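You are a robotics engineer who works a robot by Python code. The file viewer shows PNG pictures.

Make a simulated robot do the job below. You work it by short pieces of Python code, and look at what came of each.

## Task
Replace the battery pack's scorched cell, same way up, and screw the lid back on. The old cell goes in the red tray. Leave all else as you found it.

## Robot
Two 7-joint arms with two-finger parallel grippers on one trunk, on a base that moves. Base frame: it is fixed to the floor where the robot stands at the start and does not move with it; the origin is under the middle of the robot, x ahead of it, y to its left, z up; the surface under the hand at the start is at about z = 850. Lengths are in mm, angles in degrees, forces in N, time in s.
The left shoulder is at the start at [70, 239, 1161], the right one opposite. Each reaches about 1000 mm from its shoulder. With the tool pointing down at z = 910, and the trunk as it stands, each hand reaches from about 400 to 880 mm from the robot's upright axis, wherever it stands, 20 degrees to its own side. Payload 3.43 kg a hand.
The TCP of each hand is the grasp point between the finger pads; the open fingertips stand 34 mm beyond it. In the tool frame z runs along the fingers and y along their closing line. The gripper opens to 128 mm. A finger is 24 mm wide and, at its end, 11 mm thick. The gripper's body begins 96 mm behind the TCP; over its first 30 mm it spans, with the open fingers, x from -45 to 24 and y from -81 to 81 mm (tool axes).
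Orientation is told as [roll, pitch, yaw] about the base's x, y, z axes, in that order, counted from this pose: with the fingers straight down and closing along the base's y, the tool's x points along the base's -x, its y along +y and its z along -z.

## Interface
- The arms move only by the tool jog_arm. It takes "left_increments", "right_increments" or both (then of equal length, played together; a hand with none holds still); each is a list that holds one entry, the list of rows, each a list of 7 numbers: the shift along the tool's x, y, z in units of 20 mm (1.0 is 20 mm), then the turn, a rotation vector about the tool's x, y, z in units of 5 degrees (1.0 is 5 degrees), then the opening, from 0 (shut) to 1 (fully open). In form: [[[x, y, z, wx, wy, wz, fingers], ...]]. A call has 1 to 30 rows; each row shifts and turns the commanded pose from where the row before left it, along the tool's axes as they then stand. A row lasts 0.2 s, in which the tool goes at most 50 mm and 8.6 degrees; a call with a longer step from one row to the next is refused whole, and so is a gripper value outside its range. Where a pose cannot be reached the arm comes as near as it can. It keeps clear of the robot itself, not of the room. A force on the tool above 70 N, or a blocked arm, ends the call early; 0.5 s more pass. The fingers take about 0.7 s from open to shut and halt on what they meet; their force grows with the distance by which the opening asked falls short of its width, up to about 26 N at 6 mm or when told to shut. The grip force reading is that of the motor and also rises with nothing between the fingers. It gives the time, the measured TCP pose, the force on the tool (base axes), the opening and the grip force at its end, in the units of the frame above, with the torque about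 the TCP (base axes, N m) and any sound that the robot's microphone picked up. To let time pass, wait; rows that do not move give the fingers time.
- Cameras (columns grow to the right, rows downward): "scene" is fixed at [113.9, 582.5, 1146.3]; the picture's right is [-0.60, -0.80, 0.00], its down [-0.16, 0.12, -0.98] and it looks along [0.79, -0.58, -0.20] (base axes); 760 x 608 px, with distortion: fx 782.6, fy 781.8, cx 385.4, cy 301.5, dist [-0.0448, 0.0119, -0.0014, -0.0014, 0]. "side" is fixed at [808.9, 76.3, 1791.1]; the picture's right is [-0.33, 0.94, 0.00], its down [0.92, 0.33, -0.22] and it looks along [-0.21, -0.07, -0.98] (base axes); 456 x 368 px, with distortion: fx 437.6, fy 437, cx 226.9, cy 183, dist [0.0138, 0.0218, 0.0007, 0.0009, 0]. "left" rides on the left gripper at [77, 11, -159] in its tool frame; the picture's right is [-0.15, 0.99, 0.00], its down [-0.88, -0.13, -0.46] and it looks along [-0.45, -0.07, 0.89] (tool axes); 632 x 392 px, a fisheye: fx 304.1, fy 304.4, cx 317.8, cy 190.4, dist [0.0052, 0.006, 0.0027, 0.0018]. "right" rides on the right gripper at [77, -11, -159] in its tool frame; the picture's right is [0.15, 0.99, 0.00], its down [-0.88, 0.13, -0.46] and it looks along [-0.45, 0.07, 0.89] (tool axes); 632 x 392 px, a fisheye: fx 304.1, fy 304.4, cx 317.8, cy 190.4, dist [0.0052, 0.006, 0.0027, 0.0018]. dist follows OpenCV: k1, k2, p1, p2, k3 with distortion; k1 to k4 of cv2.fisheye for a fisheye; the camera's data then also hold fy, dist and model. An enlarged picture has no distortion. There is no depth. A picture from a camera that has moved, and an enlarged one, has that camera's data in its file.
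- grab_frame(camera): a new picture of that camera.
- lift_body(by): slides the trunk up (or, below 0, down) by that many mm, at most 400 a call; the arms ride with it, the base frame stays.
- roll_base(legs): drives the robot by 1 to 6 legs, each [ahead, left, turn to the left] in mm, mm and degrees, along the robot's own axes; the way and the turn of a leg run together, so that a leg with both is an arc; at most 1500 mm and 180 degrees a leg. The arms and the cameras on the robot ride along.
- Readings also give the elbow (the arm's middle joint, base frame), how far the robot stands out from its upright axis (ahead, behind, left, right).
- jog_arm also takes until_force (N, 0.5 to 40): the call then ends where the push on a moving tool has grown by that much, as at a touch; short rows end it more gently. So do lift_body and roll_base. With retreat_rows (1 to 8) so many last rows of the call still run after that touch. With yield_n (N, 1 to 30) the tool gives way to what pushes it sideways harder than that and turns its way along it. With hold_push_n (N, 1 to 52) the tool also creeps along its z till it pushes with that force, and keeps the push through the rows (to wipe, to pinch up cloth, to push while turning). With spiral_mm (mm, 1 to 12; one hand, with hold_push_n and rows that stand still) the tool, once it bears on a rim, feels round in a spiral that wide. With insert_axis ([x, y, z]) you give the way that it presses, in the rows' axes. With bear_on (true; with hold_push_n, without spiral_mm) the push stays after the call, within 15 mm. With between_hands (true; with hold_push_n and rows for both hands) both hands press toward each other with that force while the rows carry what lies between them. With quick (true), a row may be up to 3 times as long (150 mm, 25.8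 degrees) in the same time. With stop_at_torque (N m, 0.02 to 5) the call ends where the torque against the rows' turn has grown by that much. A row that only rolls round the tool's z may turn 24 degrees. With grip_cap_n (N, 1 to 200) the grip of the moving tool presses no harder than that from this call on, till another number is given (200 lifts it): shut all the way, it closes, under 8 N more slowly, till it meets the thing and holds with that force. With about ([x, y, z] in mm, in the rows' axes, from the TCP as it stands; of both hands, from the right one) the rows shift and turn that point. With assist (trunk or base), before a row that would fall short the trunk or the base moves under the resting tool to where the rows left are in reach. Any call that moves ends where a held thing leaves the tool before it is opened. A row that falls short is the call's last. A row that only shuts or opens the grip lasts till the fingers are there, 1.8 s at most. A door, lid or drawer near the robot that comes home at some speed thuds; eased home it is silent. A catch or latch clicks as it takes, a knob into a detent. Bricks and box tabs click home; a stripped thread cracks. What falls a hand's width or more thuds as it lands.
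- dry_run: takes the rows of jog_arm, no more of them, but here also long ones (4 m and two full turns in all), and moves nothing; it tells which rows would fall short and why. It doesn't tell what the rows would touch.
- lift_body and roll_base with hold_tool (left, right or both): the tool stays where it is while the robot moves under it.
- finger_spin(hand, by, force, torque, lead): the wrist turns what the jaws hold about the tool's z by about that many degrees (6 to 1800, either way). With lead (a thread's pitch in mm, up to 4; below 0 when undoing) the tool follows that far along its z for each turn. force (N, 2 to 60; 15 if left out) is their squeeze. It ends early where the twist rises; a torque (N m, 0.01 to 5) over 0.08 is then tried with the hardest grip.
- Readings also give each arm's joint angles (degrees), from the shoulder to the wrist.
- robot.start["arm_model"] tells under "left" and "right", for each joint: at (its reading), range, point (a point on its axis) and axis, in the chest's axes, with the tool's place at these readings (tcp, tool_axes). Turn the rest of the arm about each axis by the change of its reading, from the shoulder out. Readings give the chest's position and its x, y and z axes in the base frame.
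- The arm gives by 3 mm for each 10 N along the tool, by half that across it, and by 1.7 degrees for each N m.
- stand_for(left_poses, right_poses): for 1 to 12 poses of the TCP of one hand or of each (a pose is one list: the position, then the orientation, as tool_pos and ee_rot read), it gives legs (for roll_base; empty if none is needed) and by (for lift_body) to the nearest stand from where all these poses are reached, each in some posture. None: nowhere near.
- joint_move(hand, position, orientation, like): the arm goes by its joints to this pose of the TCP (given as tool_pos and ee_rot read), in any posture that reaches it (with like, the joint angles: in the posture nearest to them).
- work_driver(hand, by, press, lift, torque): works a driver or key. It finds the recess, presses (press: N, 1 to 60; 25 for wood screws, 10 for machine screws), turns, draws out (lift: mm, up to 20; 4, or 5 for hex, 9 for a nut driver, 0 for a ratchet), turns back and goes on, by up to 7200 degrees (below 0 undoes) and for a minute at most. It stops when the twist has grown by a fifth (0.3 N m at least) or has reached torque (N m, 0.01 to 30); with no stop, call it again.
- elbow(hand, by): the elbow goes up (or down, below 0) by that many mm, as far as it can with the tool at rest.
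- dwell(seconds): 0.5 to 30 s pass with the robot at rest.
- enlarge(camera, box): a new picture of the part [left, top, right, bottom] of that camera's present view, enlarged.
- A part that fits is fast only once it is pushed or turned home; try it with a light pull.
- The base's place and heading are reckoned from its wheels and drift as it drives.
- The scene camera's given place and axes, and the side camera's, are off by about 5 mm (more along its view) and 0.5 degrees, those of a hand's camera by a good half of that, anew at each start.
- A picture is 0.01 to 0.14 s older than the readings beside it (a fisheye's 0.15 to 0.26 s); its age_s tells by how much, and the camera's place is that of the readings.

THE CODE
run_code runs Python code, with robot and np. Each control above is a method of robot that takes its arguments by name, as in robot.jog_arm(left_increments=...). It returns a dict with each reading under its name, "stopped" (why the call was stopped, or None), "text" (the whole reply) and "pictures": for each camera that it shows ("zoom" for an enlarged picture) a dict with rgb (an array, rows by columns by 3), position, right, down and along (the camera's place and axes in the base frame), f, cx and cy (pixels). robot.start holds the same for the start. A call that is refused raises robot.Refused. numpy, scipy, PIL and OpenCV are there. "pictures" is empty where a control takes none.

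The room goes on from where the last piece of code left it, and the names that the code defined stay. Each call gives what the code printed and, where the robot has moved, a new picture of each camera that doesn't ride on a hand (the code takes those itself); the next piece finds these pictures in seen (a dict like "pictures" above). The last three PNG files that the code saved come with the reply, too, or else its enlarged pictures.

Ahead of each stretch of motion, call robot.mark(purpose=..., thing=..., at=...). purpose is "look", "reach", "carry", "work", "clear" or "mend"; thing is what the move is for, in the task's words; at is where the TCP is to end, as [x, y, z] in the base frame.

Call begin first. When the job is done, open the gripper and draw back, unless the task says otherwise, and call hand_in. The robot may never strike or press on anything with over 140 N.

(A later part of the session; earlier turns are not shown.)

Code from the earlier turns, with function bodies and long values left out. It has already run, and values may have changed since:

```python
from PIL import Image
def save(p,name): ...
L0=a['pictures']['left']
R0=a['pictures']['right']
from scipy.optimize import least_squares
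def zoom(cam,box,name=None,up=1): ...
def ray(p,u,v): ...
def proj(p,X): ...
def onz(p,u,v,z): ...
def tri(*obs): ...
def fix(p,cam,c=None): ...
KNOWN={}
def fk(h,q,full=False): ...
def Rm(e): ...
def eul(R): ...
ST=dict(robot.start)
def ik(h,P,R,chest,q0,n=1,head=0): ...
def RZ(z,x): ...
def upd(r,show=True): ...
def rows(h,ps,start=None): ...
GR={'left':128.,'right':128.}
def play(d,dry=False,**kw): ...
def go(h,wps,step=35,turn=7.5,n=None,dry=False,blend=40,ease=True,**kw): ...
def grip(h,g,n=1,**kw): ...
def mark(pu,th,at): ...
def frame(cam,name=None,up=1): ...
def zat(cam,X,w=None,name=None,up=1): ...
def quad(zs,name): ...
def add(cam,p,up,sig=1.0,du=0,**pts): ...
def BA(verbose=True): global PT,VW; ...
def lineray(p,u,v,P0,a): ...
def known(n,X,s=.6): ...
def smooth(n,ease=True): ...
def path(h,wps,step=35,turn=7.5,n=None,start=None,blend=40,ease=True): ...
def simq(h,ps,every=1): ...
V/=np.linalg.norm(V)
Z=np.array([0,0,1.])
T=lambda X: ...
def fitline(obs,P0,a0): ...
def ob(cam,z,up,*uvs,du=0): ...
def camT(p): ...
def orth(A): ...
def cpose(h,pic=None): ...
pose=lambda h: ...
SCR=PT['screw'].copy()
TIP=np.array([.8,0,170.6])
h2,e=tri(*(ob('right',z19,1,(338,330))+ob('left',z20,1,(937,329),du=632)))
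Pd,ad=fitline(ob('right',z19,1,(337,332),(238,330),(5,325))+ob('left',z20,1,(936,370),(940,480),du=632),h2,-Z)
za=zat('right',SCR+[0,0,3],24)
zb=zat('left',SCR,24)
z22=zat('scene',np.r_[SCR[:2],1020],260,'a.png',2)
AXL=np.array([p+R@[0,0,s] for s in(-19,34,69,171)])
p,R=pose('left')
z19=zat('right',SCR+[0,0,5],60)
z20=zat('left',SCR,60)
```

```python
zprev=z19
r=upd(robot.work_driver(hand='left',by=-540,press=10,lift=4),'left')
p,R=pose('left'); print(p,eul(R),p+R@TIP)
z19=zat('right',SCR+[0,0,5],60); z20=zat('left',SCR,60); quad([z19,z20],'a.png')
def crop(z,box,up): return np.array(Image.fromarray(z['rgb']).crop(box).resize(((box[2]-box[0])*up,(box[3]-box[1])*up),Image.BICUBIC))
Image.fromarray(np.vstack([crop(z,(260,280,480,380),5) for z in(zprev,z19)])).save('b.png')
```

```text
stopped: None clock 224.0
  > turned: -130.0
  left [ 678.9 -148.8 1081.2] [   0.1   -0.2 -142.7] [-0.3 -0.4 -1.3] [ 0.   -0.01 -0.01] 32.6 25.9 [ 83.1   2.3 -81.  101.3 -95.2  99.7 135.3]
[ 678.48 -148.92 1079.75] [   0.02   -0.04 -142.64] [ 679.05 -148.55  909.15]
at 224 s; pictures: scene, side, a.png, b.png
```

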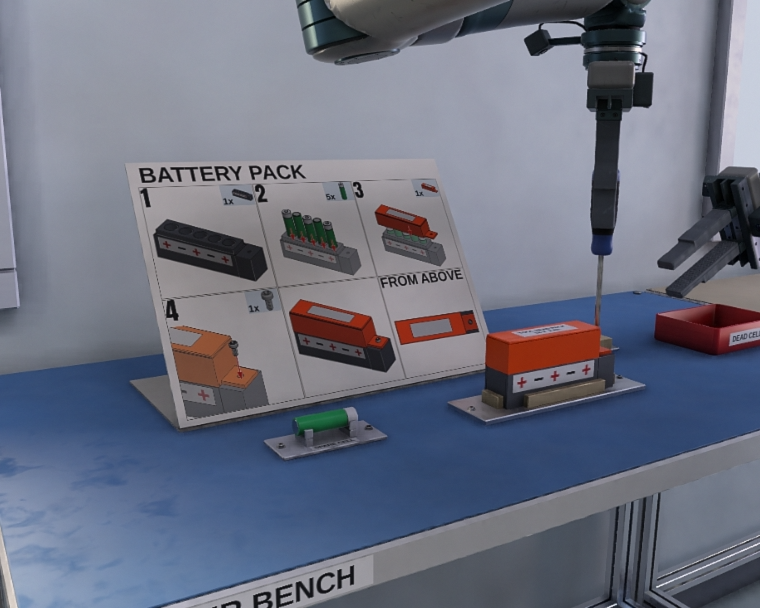

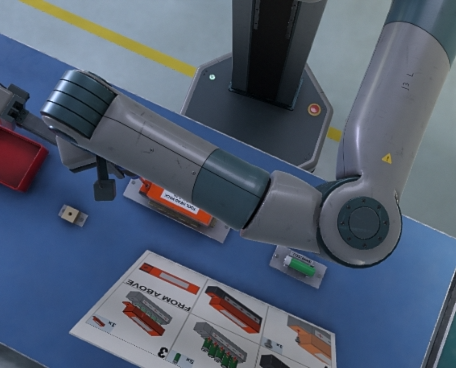

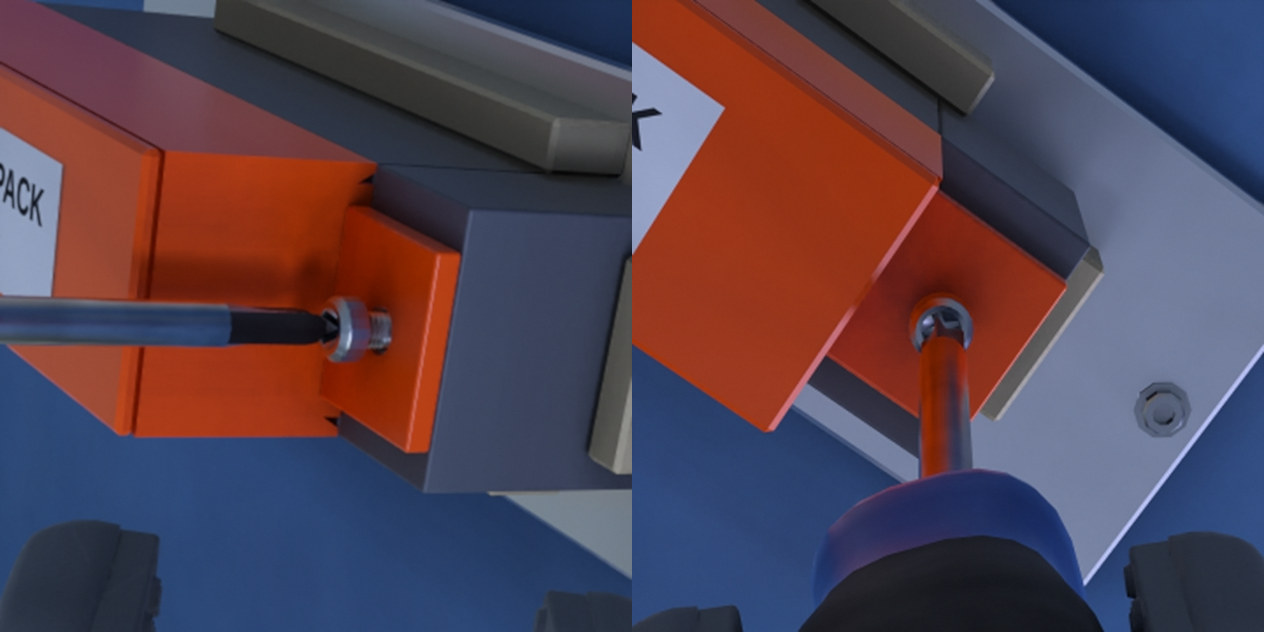

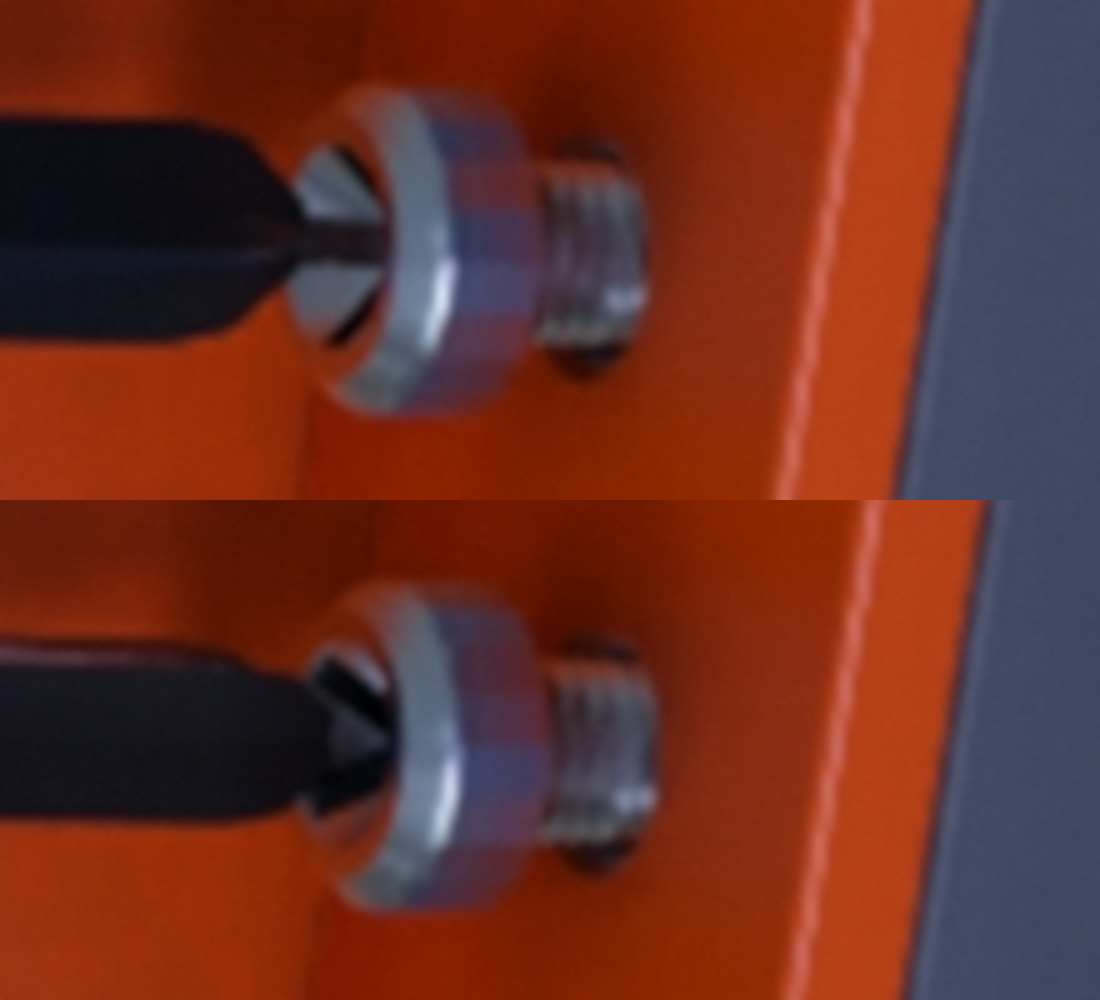

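```python
PL_loose,RL2=pose('left'); RL2=Rm([0,0,eul(RL2)[2]])
PLpark=np.array([560,380,1135.])
RD=RZ(-Z,V)
SCR=np.array([677.9,-149.4,903.2])
Ppick=np.r_[SCR[:2],901.3+34]-3*V
pl=path('left',[(PL_loose+[0,0,50],RL2,0,18),(PLpark,RL2,0)],step=40,blend=25)
p0,Q0=pose('right')
pr=path('right',[(Ppick+[0,0,55]-8*V,RD,24),(Ppick+[0,0,18],RD,22,14)])
pr=[(p0,Q0,GR['right'])]*5+pr
n=max(len(pl),len(pr)); pl+= [pl[-1]]*(n-len(pl)); pr+=[pr[-1]]*(n-len(pr))
for a,b in zip(pl[::2],pr[::2]): print((a[0]+a[1]@TIP).round(0),(b[0]+b[1]@[12,20,34]).round(0),(b[0]+b[1]@[12,-20,34]).round(0))
r=play({'right':pr,'left':pl},dry=True)
```

```text
[ 679. -149.  916.] [ 677. -284.  954.] [ 679. -265.  989.]
[ 679. -148.  947.] [ 677. -284.  954.] [ 679. -265.  989.]
[668. -99. 960.] [ 677. -284.  954.] [ 679. -265.  989.]
[651. -23. 960.] [ 678. -273.  954.] [ 676. -252.  987.]
[634.  52. 961.] [ 681. -255.  953.] [ 670. -230.  983.]
[617. 127. 962.] [ 683. -236.  953.] [ 665. -211.  978.]
[600. 203. 963.] [ 686. -218.  953.] [ 661. -194.  973.]
[584. 278. 963.] [ 689. -199.  954.] [ 658. -179.  968.]
[568. 348. 964.] [ 693. -180.  955.] [ 656. -165.  963.]
[561. 380. 964.] [ 696. -160.  956.] [ 657. -152.  958.]
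[561. 380. 964.] [ 698. -148.  942.] [ 658. -143.  942.]
[561. 380. 964.] [ 699. -143.  923.] [ 659. -139.  923.]
24 rows; every row is in reach
at 224 s; pictures: scene, side
```

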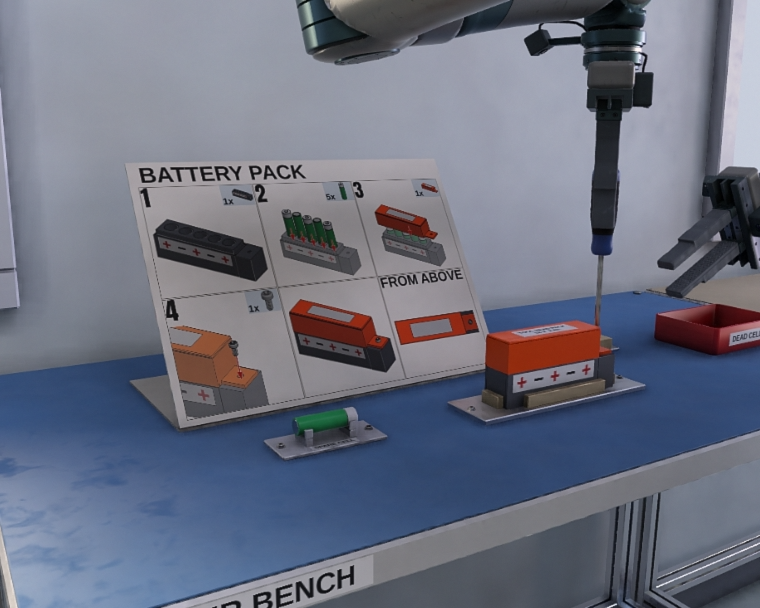

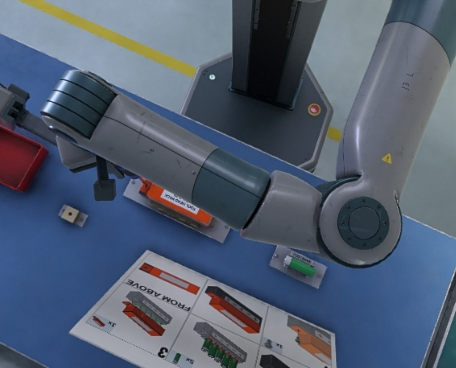

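```python
pr=path('right',[(Ppick+[0,0,55]-8*V,RD,24),(Ppick+[0,0,18]-1.5*V,RD,22,14)])
pr=[(p0,Q0,GR['right'])]*5+pr
n=max(len(pl),len(pr)); pl+= [pl[-1]]*(n-len(pl)); pr+=[pr[-1]]*(n-len(pr))
mark('reach','lid screw',Ppick)
r=play({'right':pr,'left':pl})
p,R=pose('right'); print(p,eul(R),pr[-1][0])
za=zat('right',SCR+[0,0,5],130,'a.png',2)
zb=zat('scene',SCR+[0,0,15],127,'b.png',2)
def tips(p,R,g): return np.array([p+R@[sx*11.7,sy*(g/2+.3),34] for sx in(1,-1) for sy in(1,-1)])
print(proj(fix(zb,'scene'),tips(p,R,ST['right_grip_width']))*2+.5)
print(proj(fix(za,'right'),np.array([PT[k] for k in('lab_fr','lab_nr','lid_fr','lid_nr','tab_f','tab_n','body_nr','boltR')]))*2+.5)
```

```text
stopped: None clock 230.0
  > left joints allow a turn about the tool's z of: [260.0, -80.0]
  > right joints allow a turn about the tool's z of: [180.0, -180.0]
  left [ 560.6  380.2 1134.4] [   0.2   -0.3 -142.7] [-0.4  0.3 -0.1] [-0.05  0.03  0.02] 32.6 25.9 [ 87.7  84.9 -75.1 137.4 -80.8  98.5  90.5]
  right [ 677.3 -151.5  952.4] [  0.4  -0.2 -96.1] [ 0.3  0.  -0.9] [-0.03  0.   -0.01] 22.3 0.1 [  64.9   32.8  -78.9  120.1 -110.2   97.9    0.1]
[ 677.95 -151.19  952.42] [  0.32  -0.18 -96.16] [ 677.42 -153.87  953.3 ]
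[[601.5  587.15]
 [768.67 638.3 ]
 [770.47 559.19]
 [939.07 609.11]]
[[920.87 179.02]
 [534.23 120.48]
 [955.08 605.2 ]
 [366.29 524.58]
 [784.58 772.11]
 [442.49 725.17]
 [371.54 695.19]
 [572.24 892.95]]
at 230 s; pictures: scene, side, a.png, b.png
```

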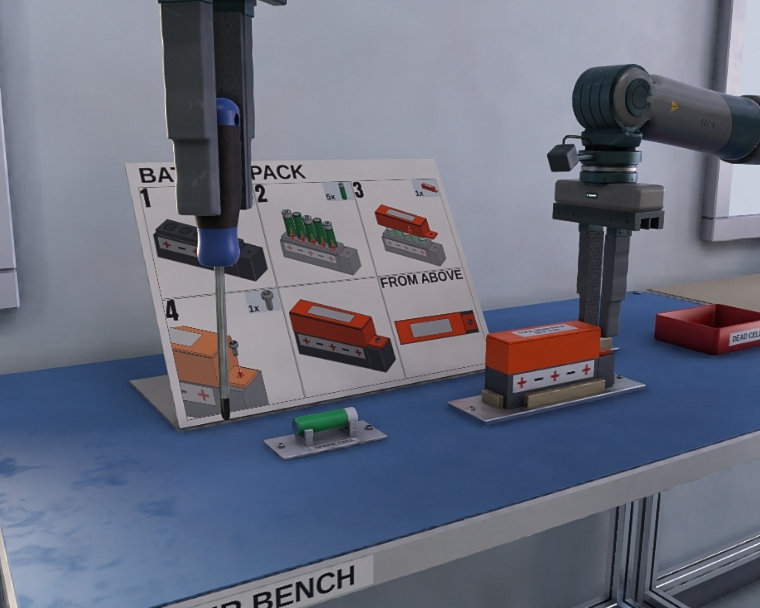

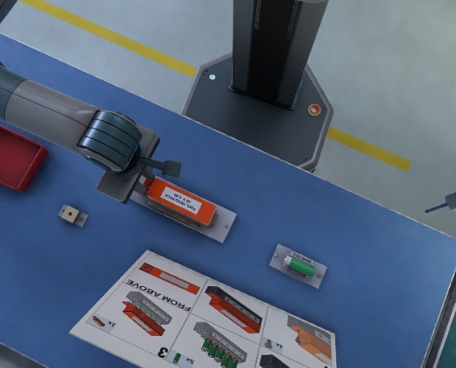

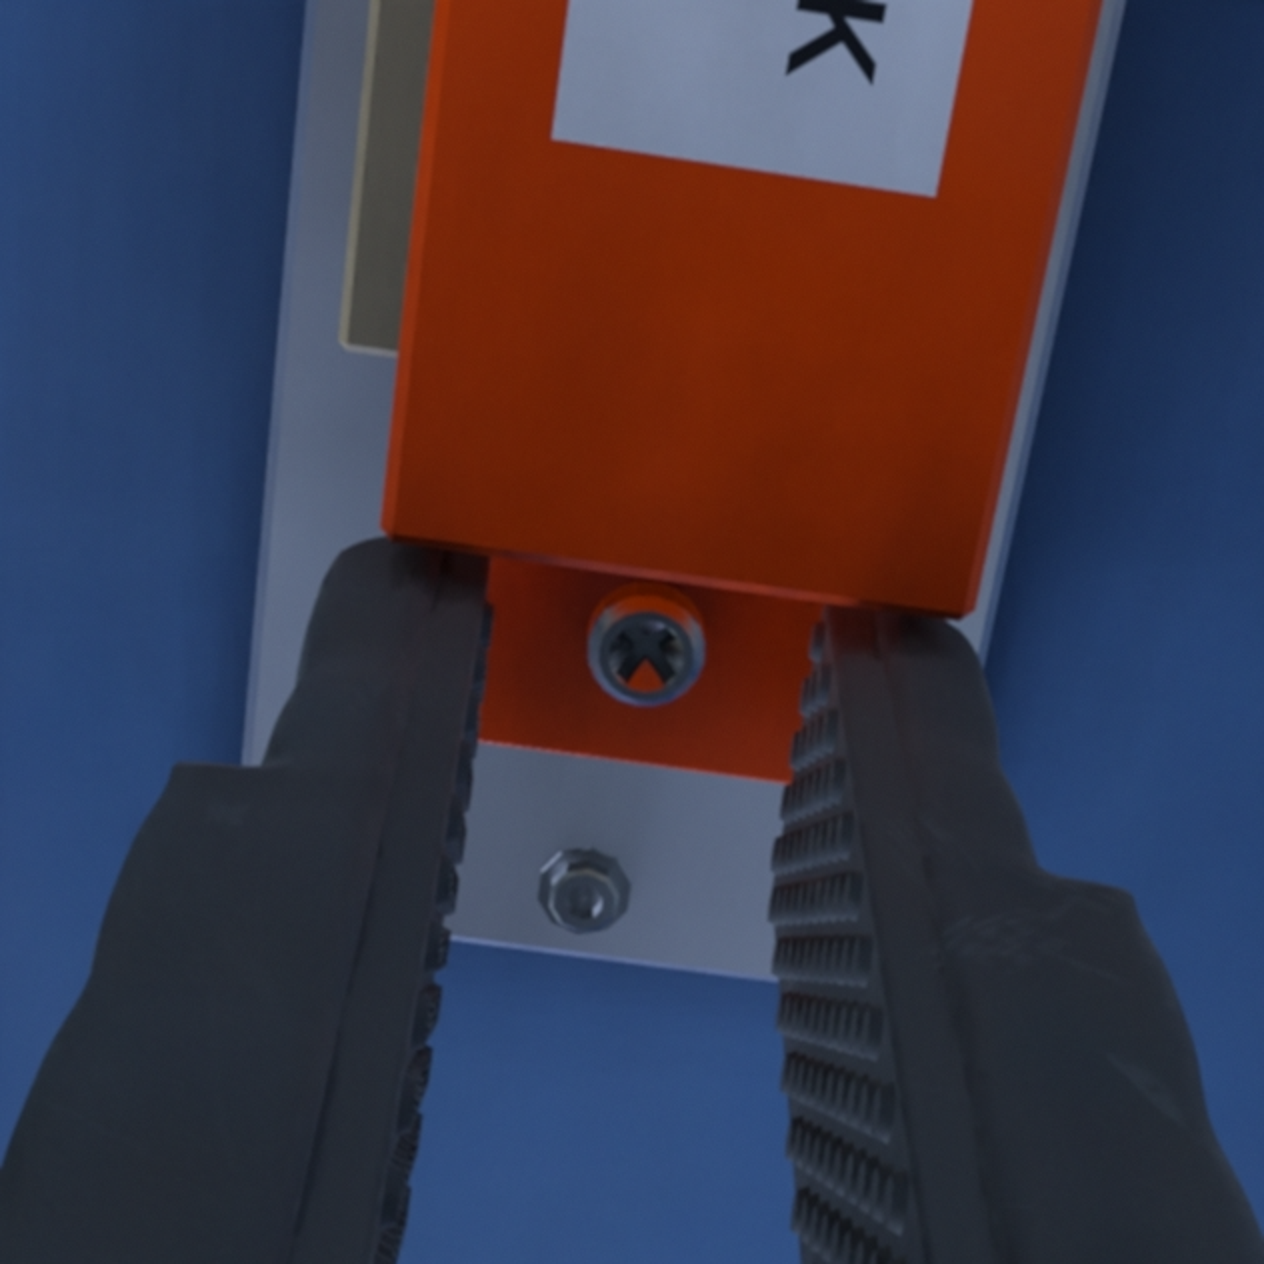

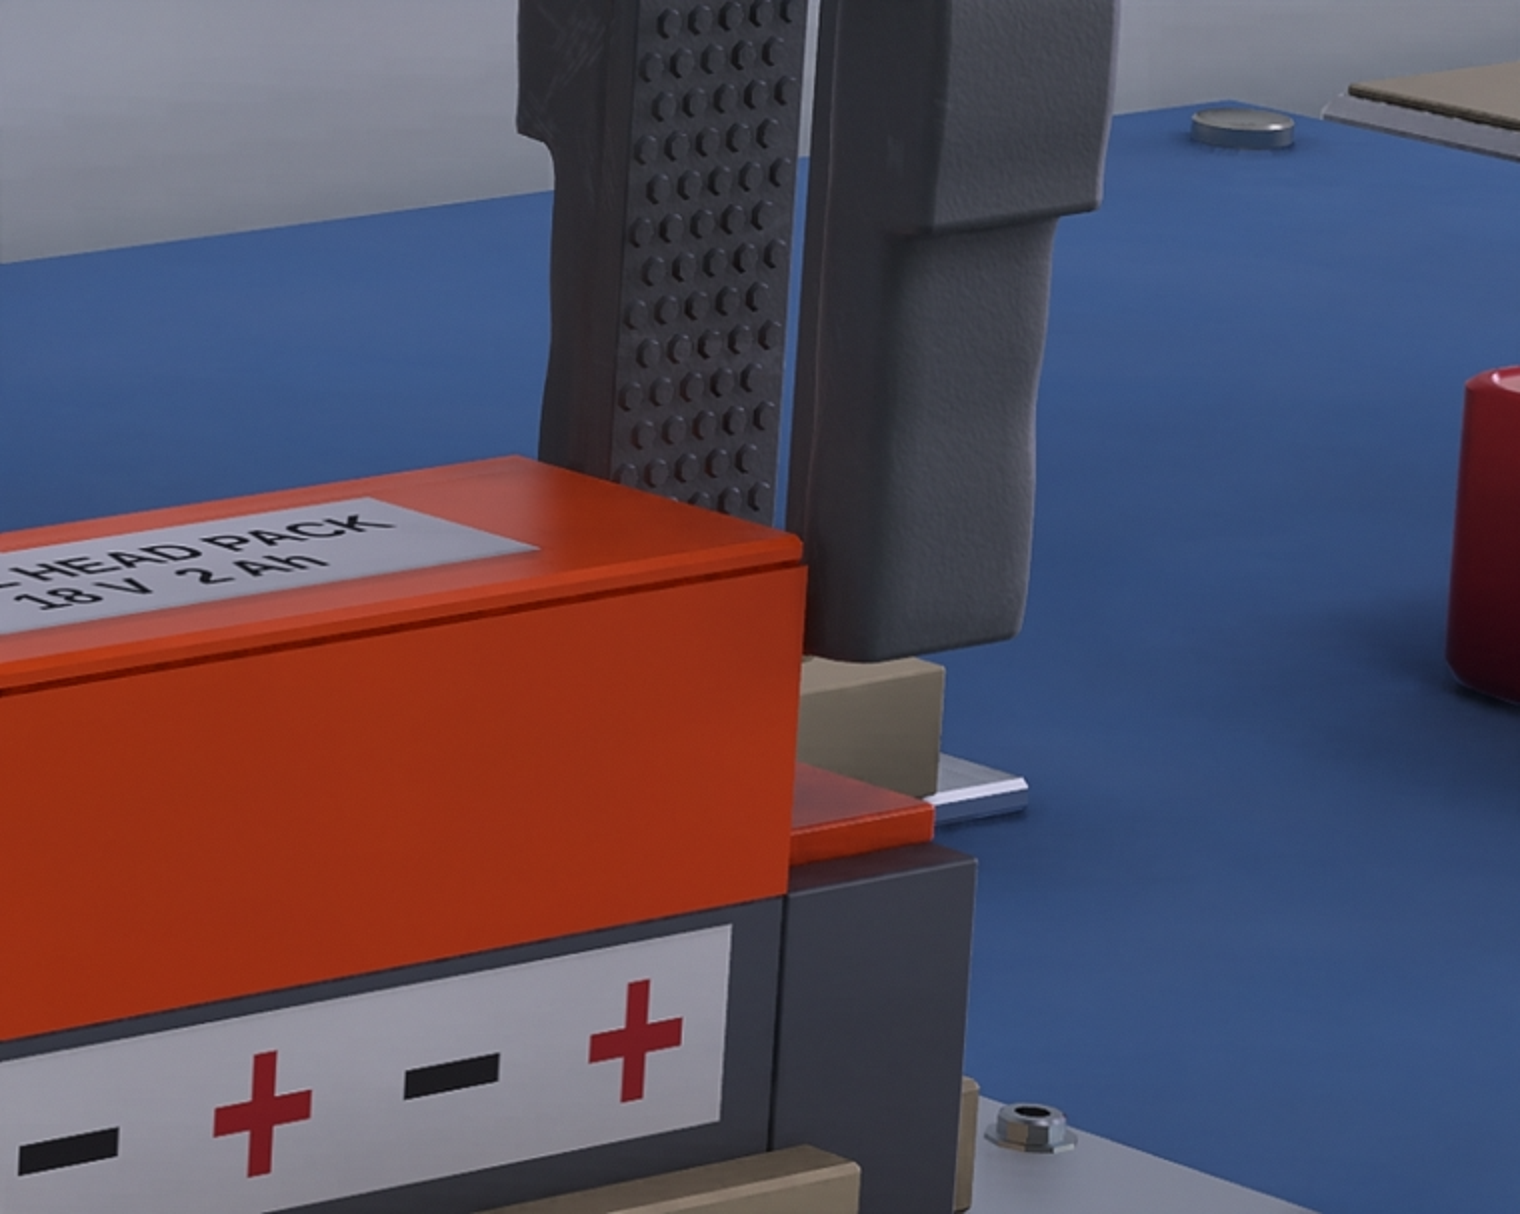

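```python
def reloc(cam,z,up,du=0,dz=None,**pts):
    q=fix(z,cam); X=np.array([PT[n] for n in pts]); uv=np.array([((u-du+.5)/up-.5,(v+.5)/up-.5) for u,v in pts.values()])
    f=lambda t:np.r_[(np.atleast_2d(proj(q,X-t))-uv).ravel(),t/3,[] if dz is None else [(t[2]-dz)/.2]]
    s=least_squares(f,np.zeros(3)); print('offset',s.x,'res',s.fun[:2*len(X)])
    q=dict(q); q['position']=q['position']+s.x; p,R=cpose(cam,z)
    return q,p+s.x,R,s.x
def px(u,v,up=2,du=0): return (u-du+.5)/up-.5,(v+.5)/up-.5
q,pt,R,off=reloc('right',za,2,lab_fr=(936,197),lab_nr=(551,139),boltR=(583,902),lid_nr=(386,533),lid_fr=(970,614))
hd=onz(q,*px(646,660),907.3); print(hd,pt,R.T@(hd-pt))
print(proj(fix(zb,'scene'),np.array([pt+R@[sx*11.7,-yy,34] for sx in(1,-1) for yy in(11.4,22)]))*2+.5)
print(proj(fix(zb,'scene'),np.array([PT[k] for k in('lab_fr','lab_nr','tab_n','body_nr','boltR','plus5')]))*2+.5)
print(PT['tab_n'],PT['tab_f'],PT['body_nr'],PT['lab_fr'])
```

```text
offset [-1.13  1.2   1.27] res [-0.17 -0.92  0.98 -0.82  0.32 -1.65 -0.35  1.8  -0.75  1.16]
[ 677.79 -149.49  907.3 ] [ 676.82 -149.99  953.68] [ 0.76  0.65 46.39]
[[ 770.59  629.82]
 [ 850.56  654.2 ]
 [ 941.3   600.68]
 [1021.93  624.47]]
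[[ 368.26  495.43]
 [ 542.13  547.1 ]
 [ 933.82  808.7 ]
 [ 974.61  856.83]
 [1032.43 1112.19]
 [ 635.09 1038.88]]
[ 662.93 -159.65  898.65] [ 690.57 -162.58  898.93] [ 656.96 -158.66  895.2 ] [ 694.32 -108.87  931.7 ]
at 230 s; pictures: none, as the robot has not moved
```

```python
import inspect
for h,pic in(('left',L0),('right',R0)):
    p,R=cpose(h,pic)
    for sx,nx in((1,'p'),(-1,'m')):
        for sy,ny in((1,'p'),(-1,'m')):
            KNOWN['f'+h[0]+nx+ny]=(p+R@[11.9*sx,64.9*sy,34],np.array([.2,.2,.2]))
for k in KNOWN:
    if k[0]=='k': KNOWN[k]=(KNOWN[k][0],np.ones(3)*1.3)
cs=list(BA.__code__.co_consts); print([c for c in cs if isinstance(c,tuple) and len(c)==6])
cs=[(.9,.9,.9,.08,.08,.08) if c==(.3,.3,.3,.06,.06,.06) else c for c in cs]; BA.__code__=BA.__code__.replace(co_consts=tuple(cs))
add('right',za,2,1.5,lab_fr=(936,197),lab_nr=(551,139),boltR=(583,902))
zc=zoom('right',[100,0,560,260],'a.png',2)
BA(['screw','hole','lab_fr','tab_n','cell_p','pl_nr','cp_nr','blk_nr'])
for k,v in VW.items(): print(k[0],v)
q,pt,R,off=reloc('right',za,2,lab_fr=(936,197),lab_nr=(551,139),boltR=(583,902),lid_nr=(386,533),lid_fr=(970,614))
hd=onz(q,*px(646,660),PT['tab_n'][2]+8.5); print(hd,pt,R.T@(hd-pt))
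print(proj(fix(zb,'scene'),np.array([pt+R@[sx*11.7,-yy,34] for sx in(1,-1) for yy in(11.9,22)]))*2+.5)
```

```text
[]
rms 0.6088933808346518
{'scene': array([ 0.22,  3.03, -8.52, -0.39,  0.02, -0.35]), 'side': array([ 2.59, -2.09,  2.84,  0.17, -0.39,  0.16]), 'left': array([-2.24, -0.15, -2.11, -0.11,  0.05,  0.32]), 'right': array([ 1.76,  0.04,  2.31, -0.18, -0.02,  0.01])} [[-3.28  0.88  0.02]]
blk_nr [ 768.93 -302.66  868.72] [0.32 0.32 0.47]
cell_p [722.37 167.91 870.39] [0.51 0.4  0.55]
cp_nr [694.69 147.51 852.13] [0.48 0.37 0.41]
hole [ 783.69 -290.38  869.16] [0.34 0.34 0.55]
lab_fr [ 694.28 -109.11  931.7 ] [0.28 0.29 0.29]
pl_nr [ 638.24 -197.5   854.54] [0.34 0.37 0.36]
screw [ 677.95 -149.97  903.08] [0.28 0.3  0.4 ]
tab_n [ 662.84 -159.93  898.58] [0.31 0.33 0.36]
left [-0.16  0.28 -0.18 -0.08 -0.02 -0.03]
right [ 0.31  0.07 -0.09 -0.02  0.05  0.  ]
right [ 0.01 -0.1   0.49  0.03 -0.02 -0.  ]
left [-0.02  0.12  0.17 -0.03 -0.    0.03]
right [ 0.5   0.12 -0.06 -0.02  0.07  0.02]
left [-0.1  -0.13 -0.07  0.06 -0.03 -0.01]
left [ 0.1   0.02 -0.   -0.    0.03  0.01]
right [-0.63 -0.42 -0.09  0.05 -0.06 -0.01]
offset [-1.03  0.67  0.71] res [ 0.05 -0.79  1.05 -0.7   0.18 -1.81 -0.56  1.72 -0.77  1.09]
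[ 677.73 -149.83  907.08] [ 676.92 -150.52  953.13] [ 0.92  0.48 46.05]
[[ 773.91  634.67]
 [ 849.94  657.85]
 [ 944.44  605.5 ]
 [1021.09  628.12]]
at 230 s; pictures: a.png
```

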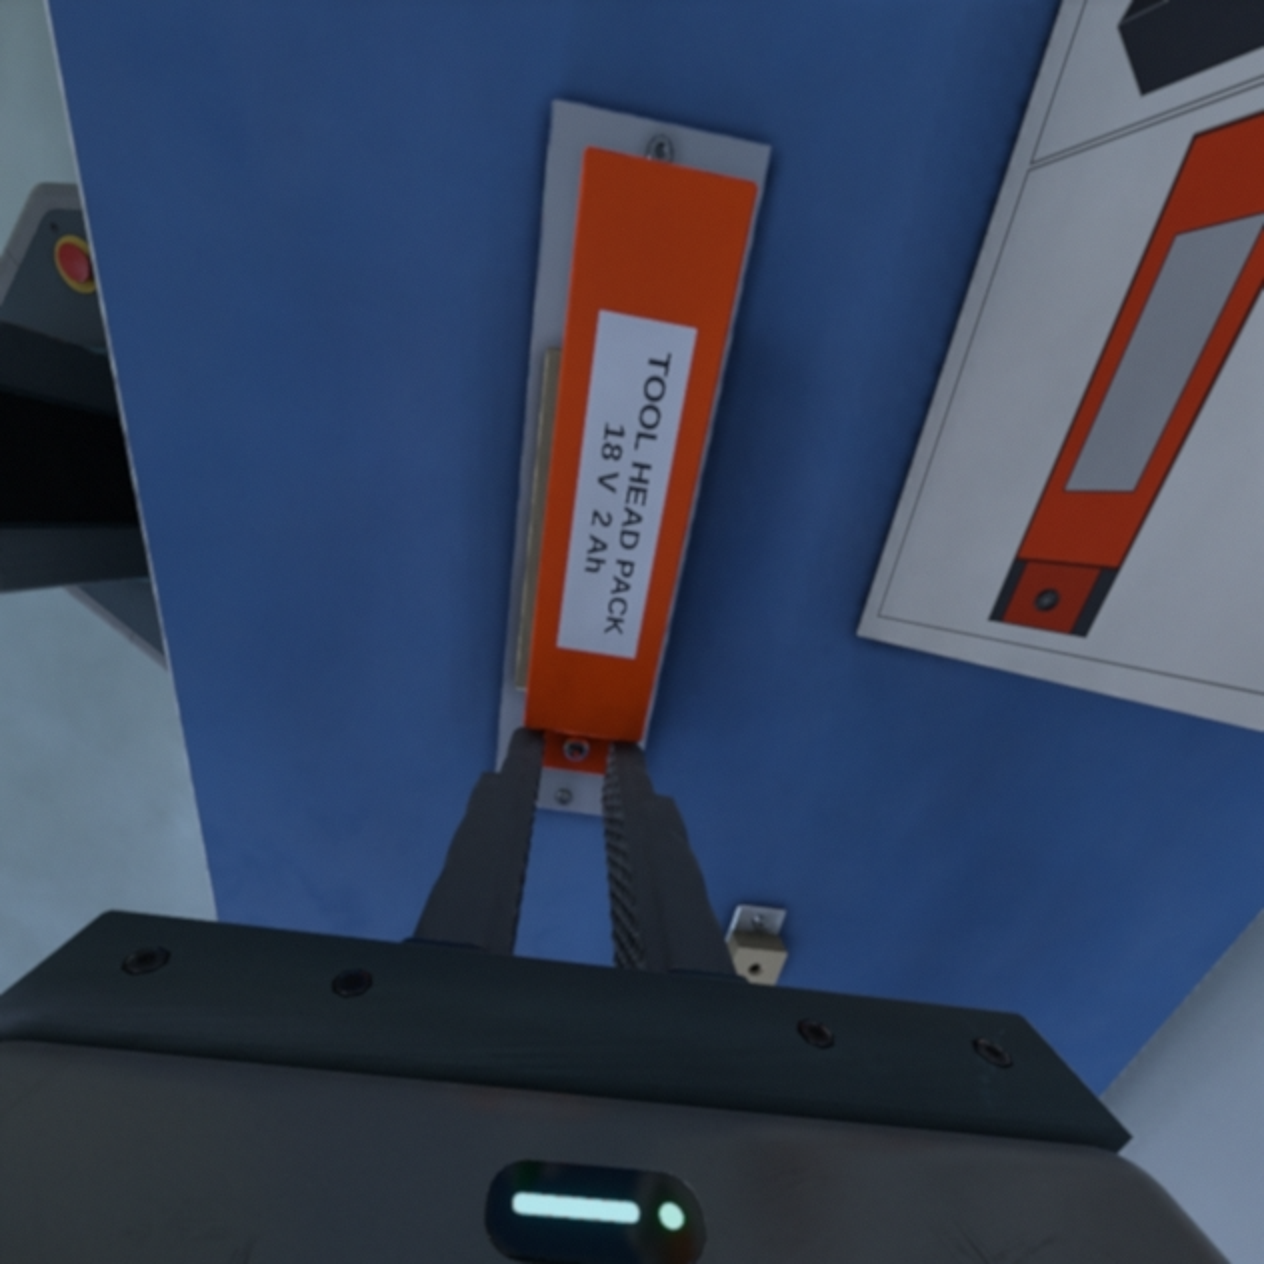

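```python
p,R=pose('right')
r=go('right',[(p+R@[-.8,.5,0]-17.8*Z,RD,18)],step=6,until_force=5)
p,R=pose('right'); print(p,eul(R))
za=zat('right',SCR+[0,0,5],130,'a.png',2)
zb=zat('scene',SCR+[0,0,15],127,'b.png',1)
print(proj(fix(zb,'scene'),np.array([p+R@[sx*11.7,-yy,34] for sx in(1,-1) for yy in(10,20)])))
```

```text
stopped: None clock 231.4
  > right joints allow a turn about the tool's z of: [180.0, -180.0]
  right [ 678.1 -153.8  934.6] [ -0.1   0.1 -96. ] [-0.2  1.1  0.5] [ 0.03 -0.03 -0.02] 19.5 0.1 [  63.5   33.   -79.6  118.8 -111.5   96.4   -1.3]
[ 676.88 -152.85  936.12] [ -0.25  -0.12 -96.18]
[[383.14 396.19]
 [420.51 407.84]
 [467.91 380.84]
 [505.59 392.2 ]]
at 231 s; pictures: scene, side, a.png, b.png
```

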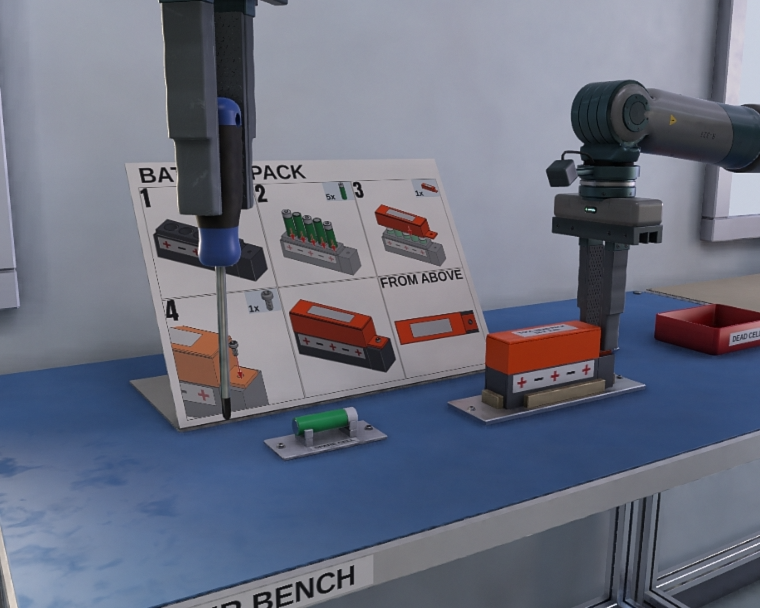

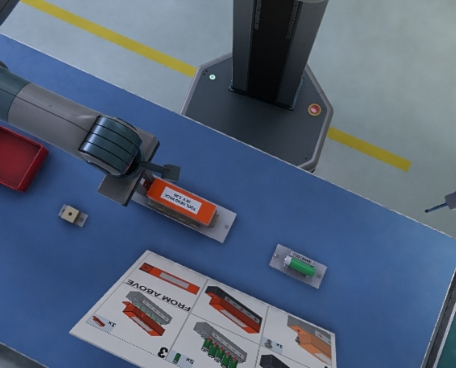

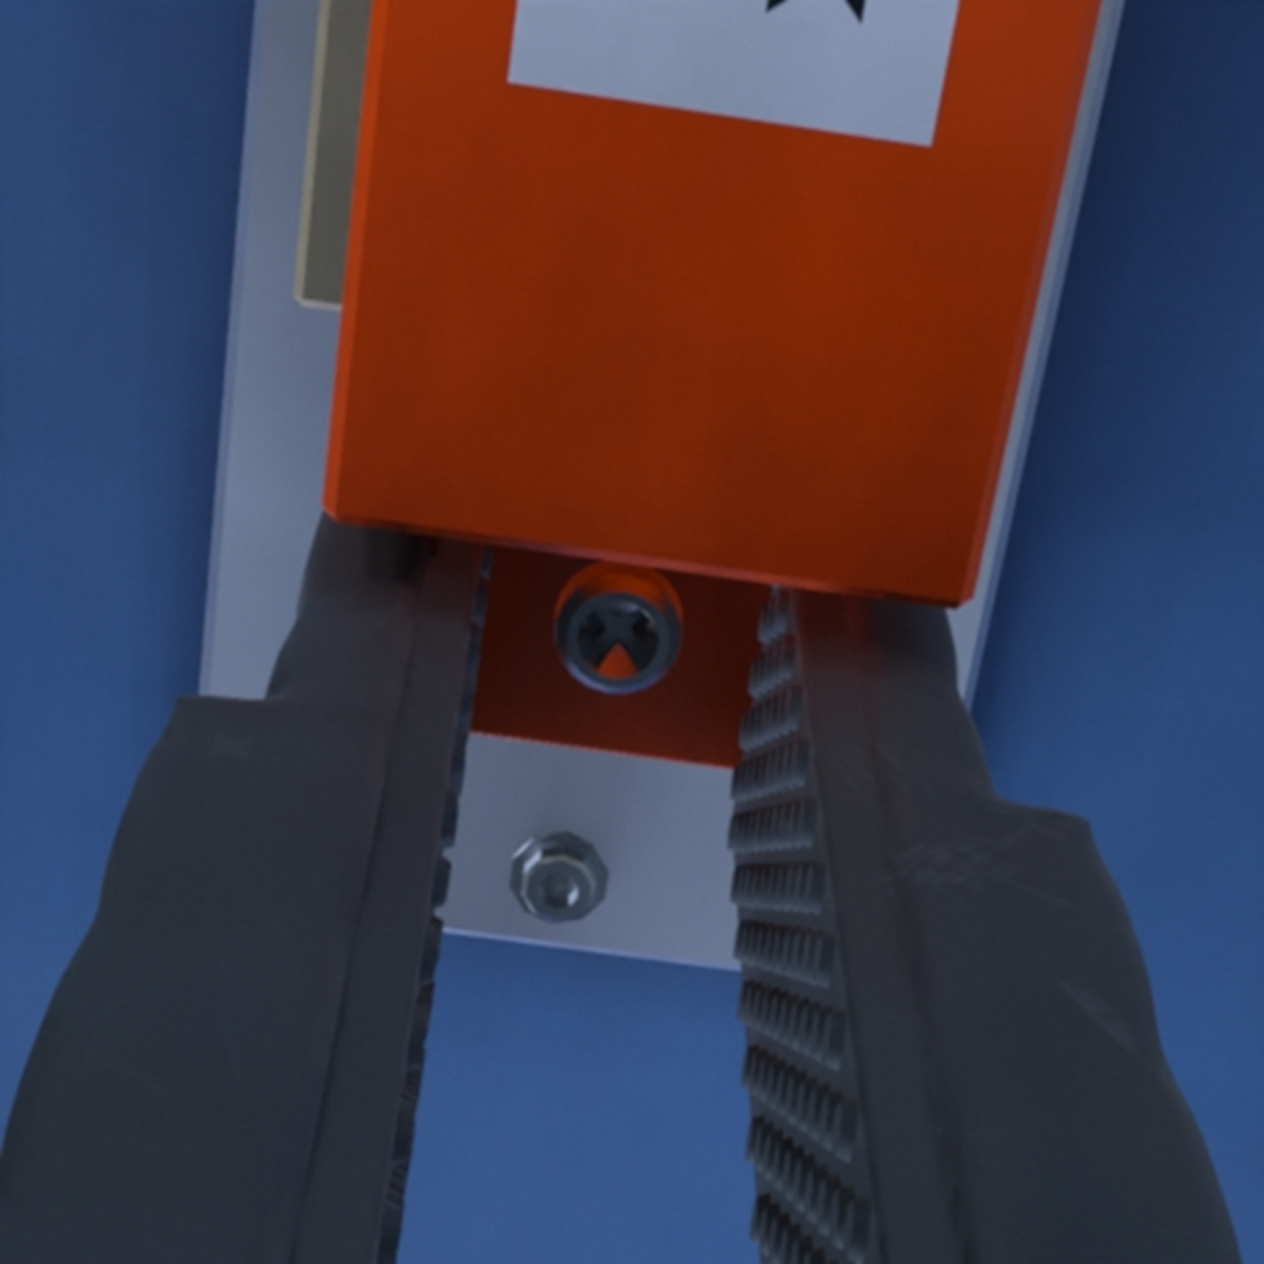

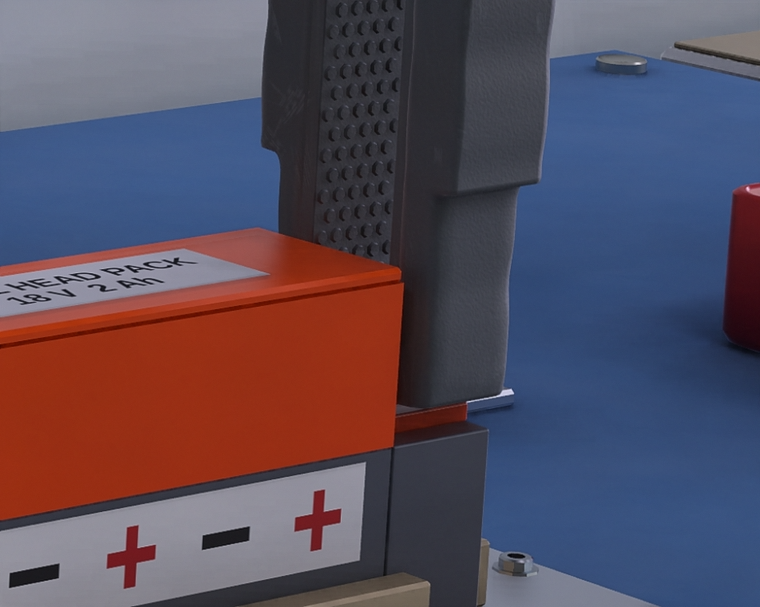

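```python
q,pt,R,off=reloc('right',za,2,lab_fr=(931,146),lab_nr=(507,82),boltR=(558,888),lid_nr=(329,516),lid_fr=(965,603))
hd=onz(q,*px(618,642),907.1); print(hd,pt,R.T@(hd-pt)); PICK_true=pt.copy(); z_pick=za
r=grip('right',0,grip_cap_n=14)
if 6.5<r['right_grip_width']<11:
    mark('carry','lid screw',np.r_[PT['hole'][:2],905]-2.5*V)
    p,R=pose('right')
    r=go('right',[(p+18*Z,None,0)],step=5,until_force=3)
p,R=pose('right'); print(p,eul(R))
za=zat('right',p+R@[0,0,34],130,'a.png',2)
zb=zat('scene',SCR+[0,0,15],127,'b.png',1)
```

```text
offset [1.   0.37 1.14] res [-0.24 -0.08  0.92 -0.13  0.17 -1.12 -0.99  0.15  0.16  0.82]
[ 677.76 -149.66  907.1 ] [ 677.88 -152.48  937.26] [ 2.85 -0.29 30.16]
stopped: None clock 232.1
  > left_mean force: [-0.19, -0.19, -0.87]
  > right_mean force: [0.02, 0.12, 0.07]
  > right joints allow a turn about the tool's z of: [180.0, -180.0]
  right [ 678.6 -153.2  936.3] [  0.    0.2 -96. ] [ 0.  -0.2  0.7] [ 0.    0.01 -0.01] 8.2 14.8 [  63.4   33.   -79.6  118.9 -111.6   96.3   -1.3]
stopped: None clock 233.7
  > right joints allow a turn about the tool's z of: [180.0, -170.0]
  right [ 678.9 -152.9  952.6] [  0.    0.2 -96. ] [0.5 0.6 0.2] [ 0.01 -0.01  0.01] 8.2 15.2 [  64.8   33.2  -78.6  119.9 -109.8   97.5   -0.6]
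[ 677.85 -153.34  952.83] [ -0.01   0.2  -96.31]
at 234 s; pictures: scene, side, a.png, b.png
```

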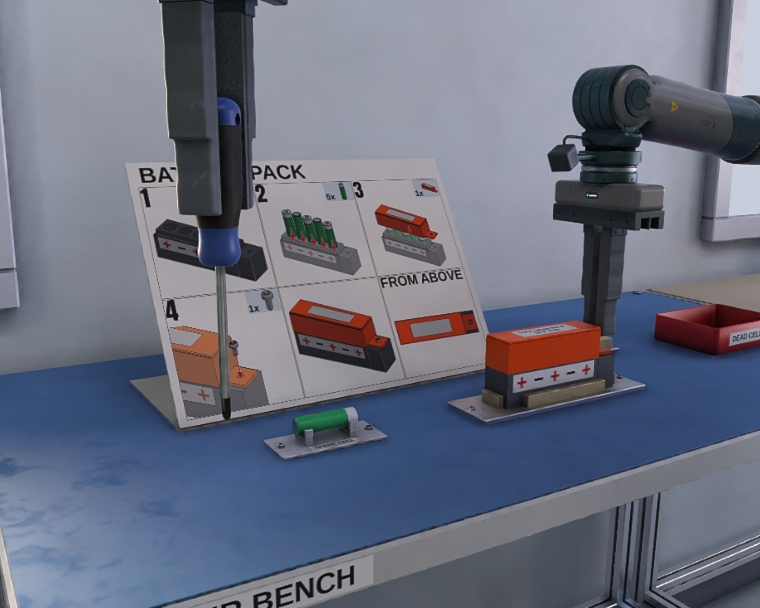

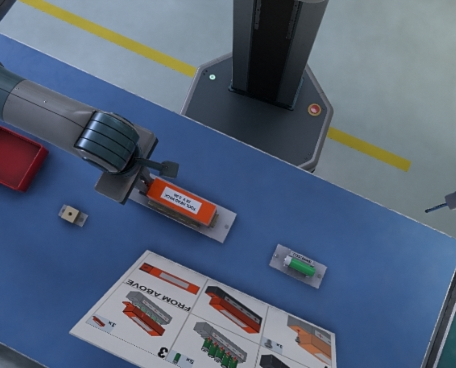

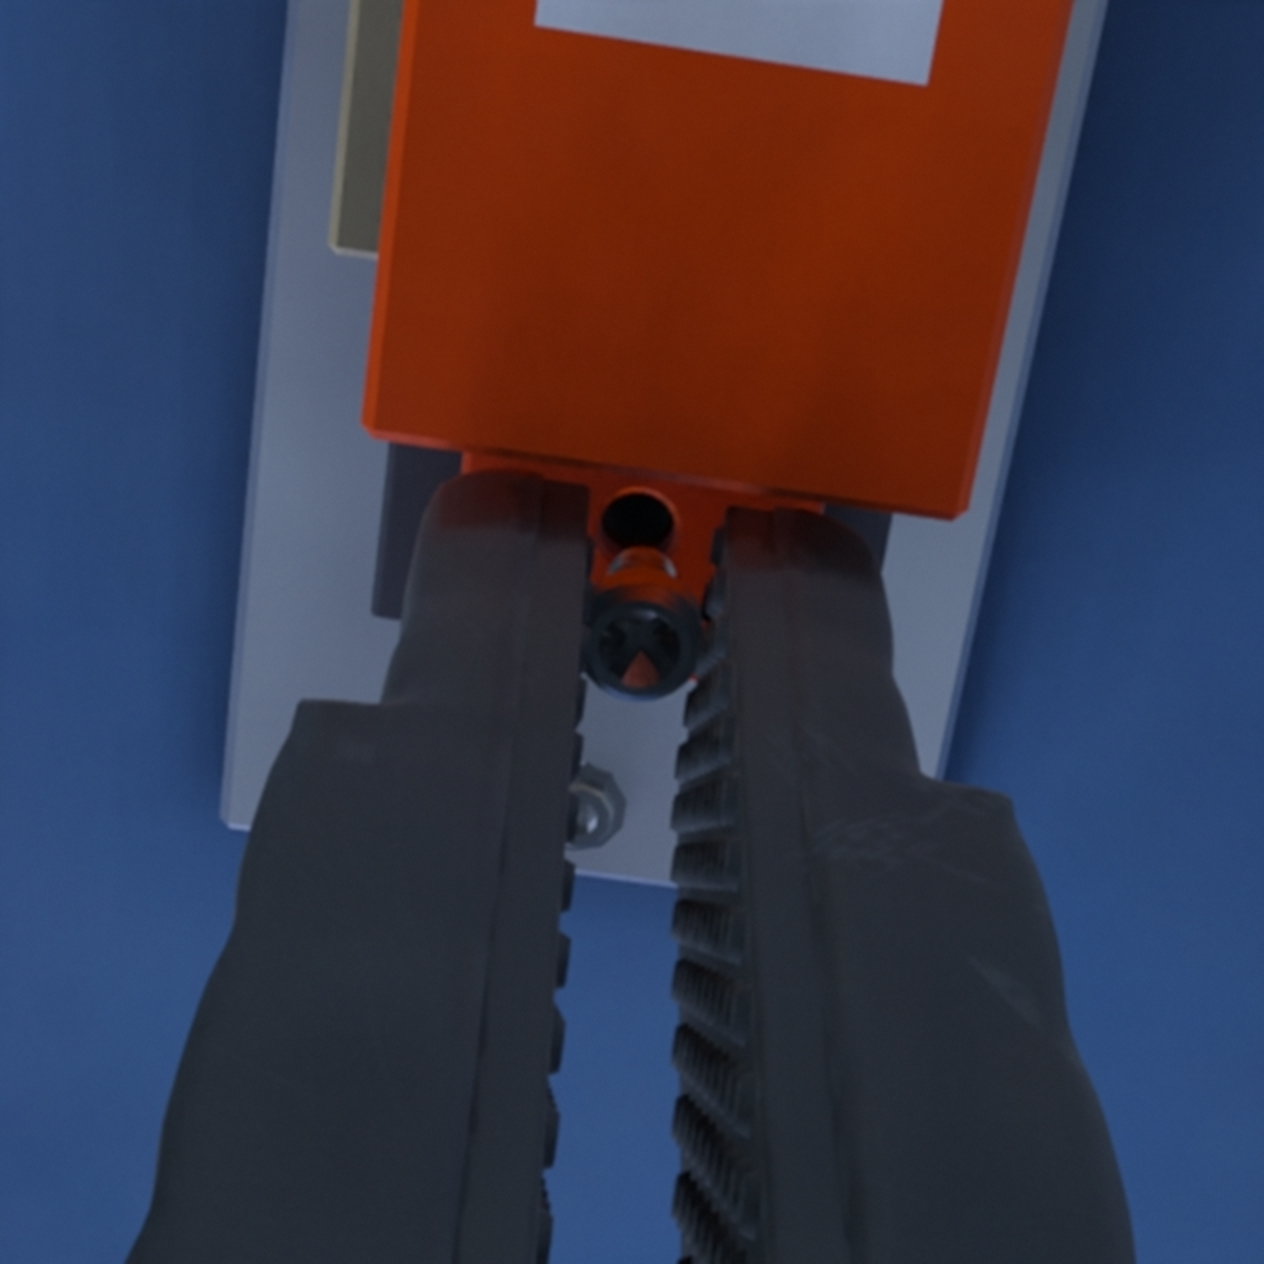

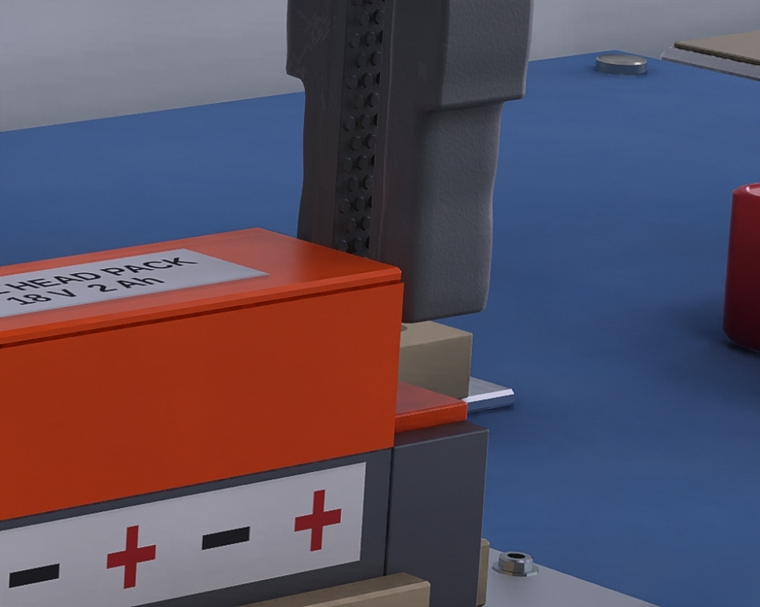

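```python
z_hole=za
HB=PT['hole'].copy(); HB[2]=868.9
tgt=HB-2.9*V+(45+6)*Z
r=go('right',[(p+[12,-22,12],RD,0,20),(tgt+[-8,10,26],RD,0),(tgt,RD,0,12)])
p,R=pose('right'); print(p,eul(R),tgt)
za=zat('right',p+R@[0,0,40],105,'a.png',2)
zb=zat('scene',HB+[0,0,10],100,'b.png',2)
zc=zat('side',HB,60,'c.png',2)
```

```text
stopped: None clock 236.2
  > right joints allow a turn about the tool's z of: [210.0, -140.0]
  right [ 783.2 -292.6  919.4] [  0.   -0.1 -96.1] [-0.3  0.4  0.3] [-0.04 -0.01 -0.02] 8.2 15.0 [  64.6   44.1  -76.6  101.3 -108.8   88.9  -28.5]
[ 784.6  -292.96  921.29] [  0.04  -0.13 -96.15] [ 783.38 -293.27  919.9 ]
at 236 s; pictures: scene, side, a.png, b.png, c.png
```

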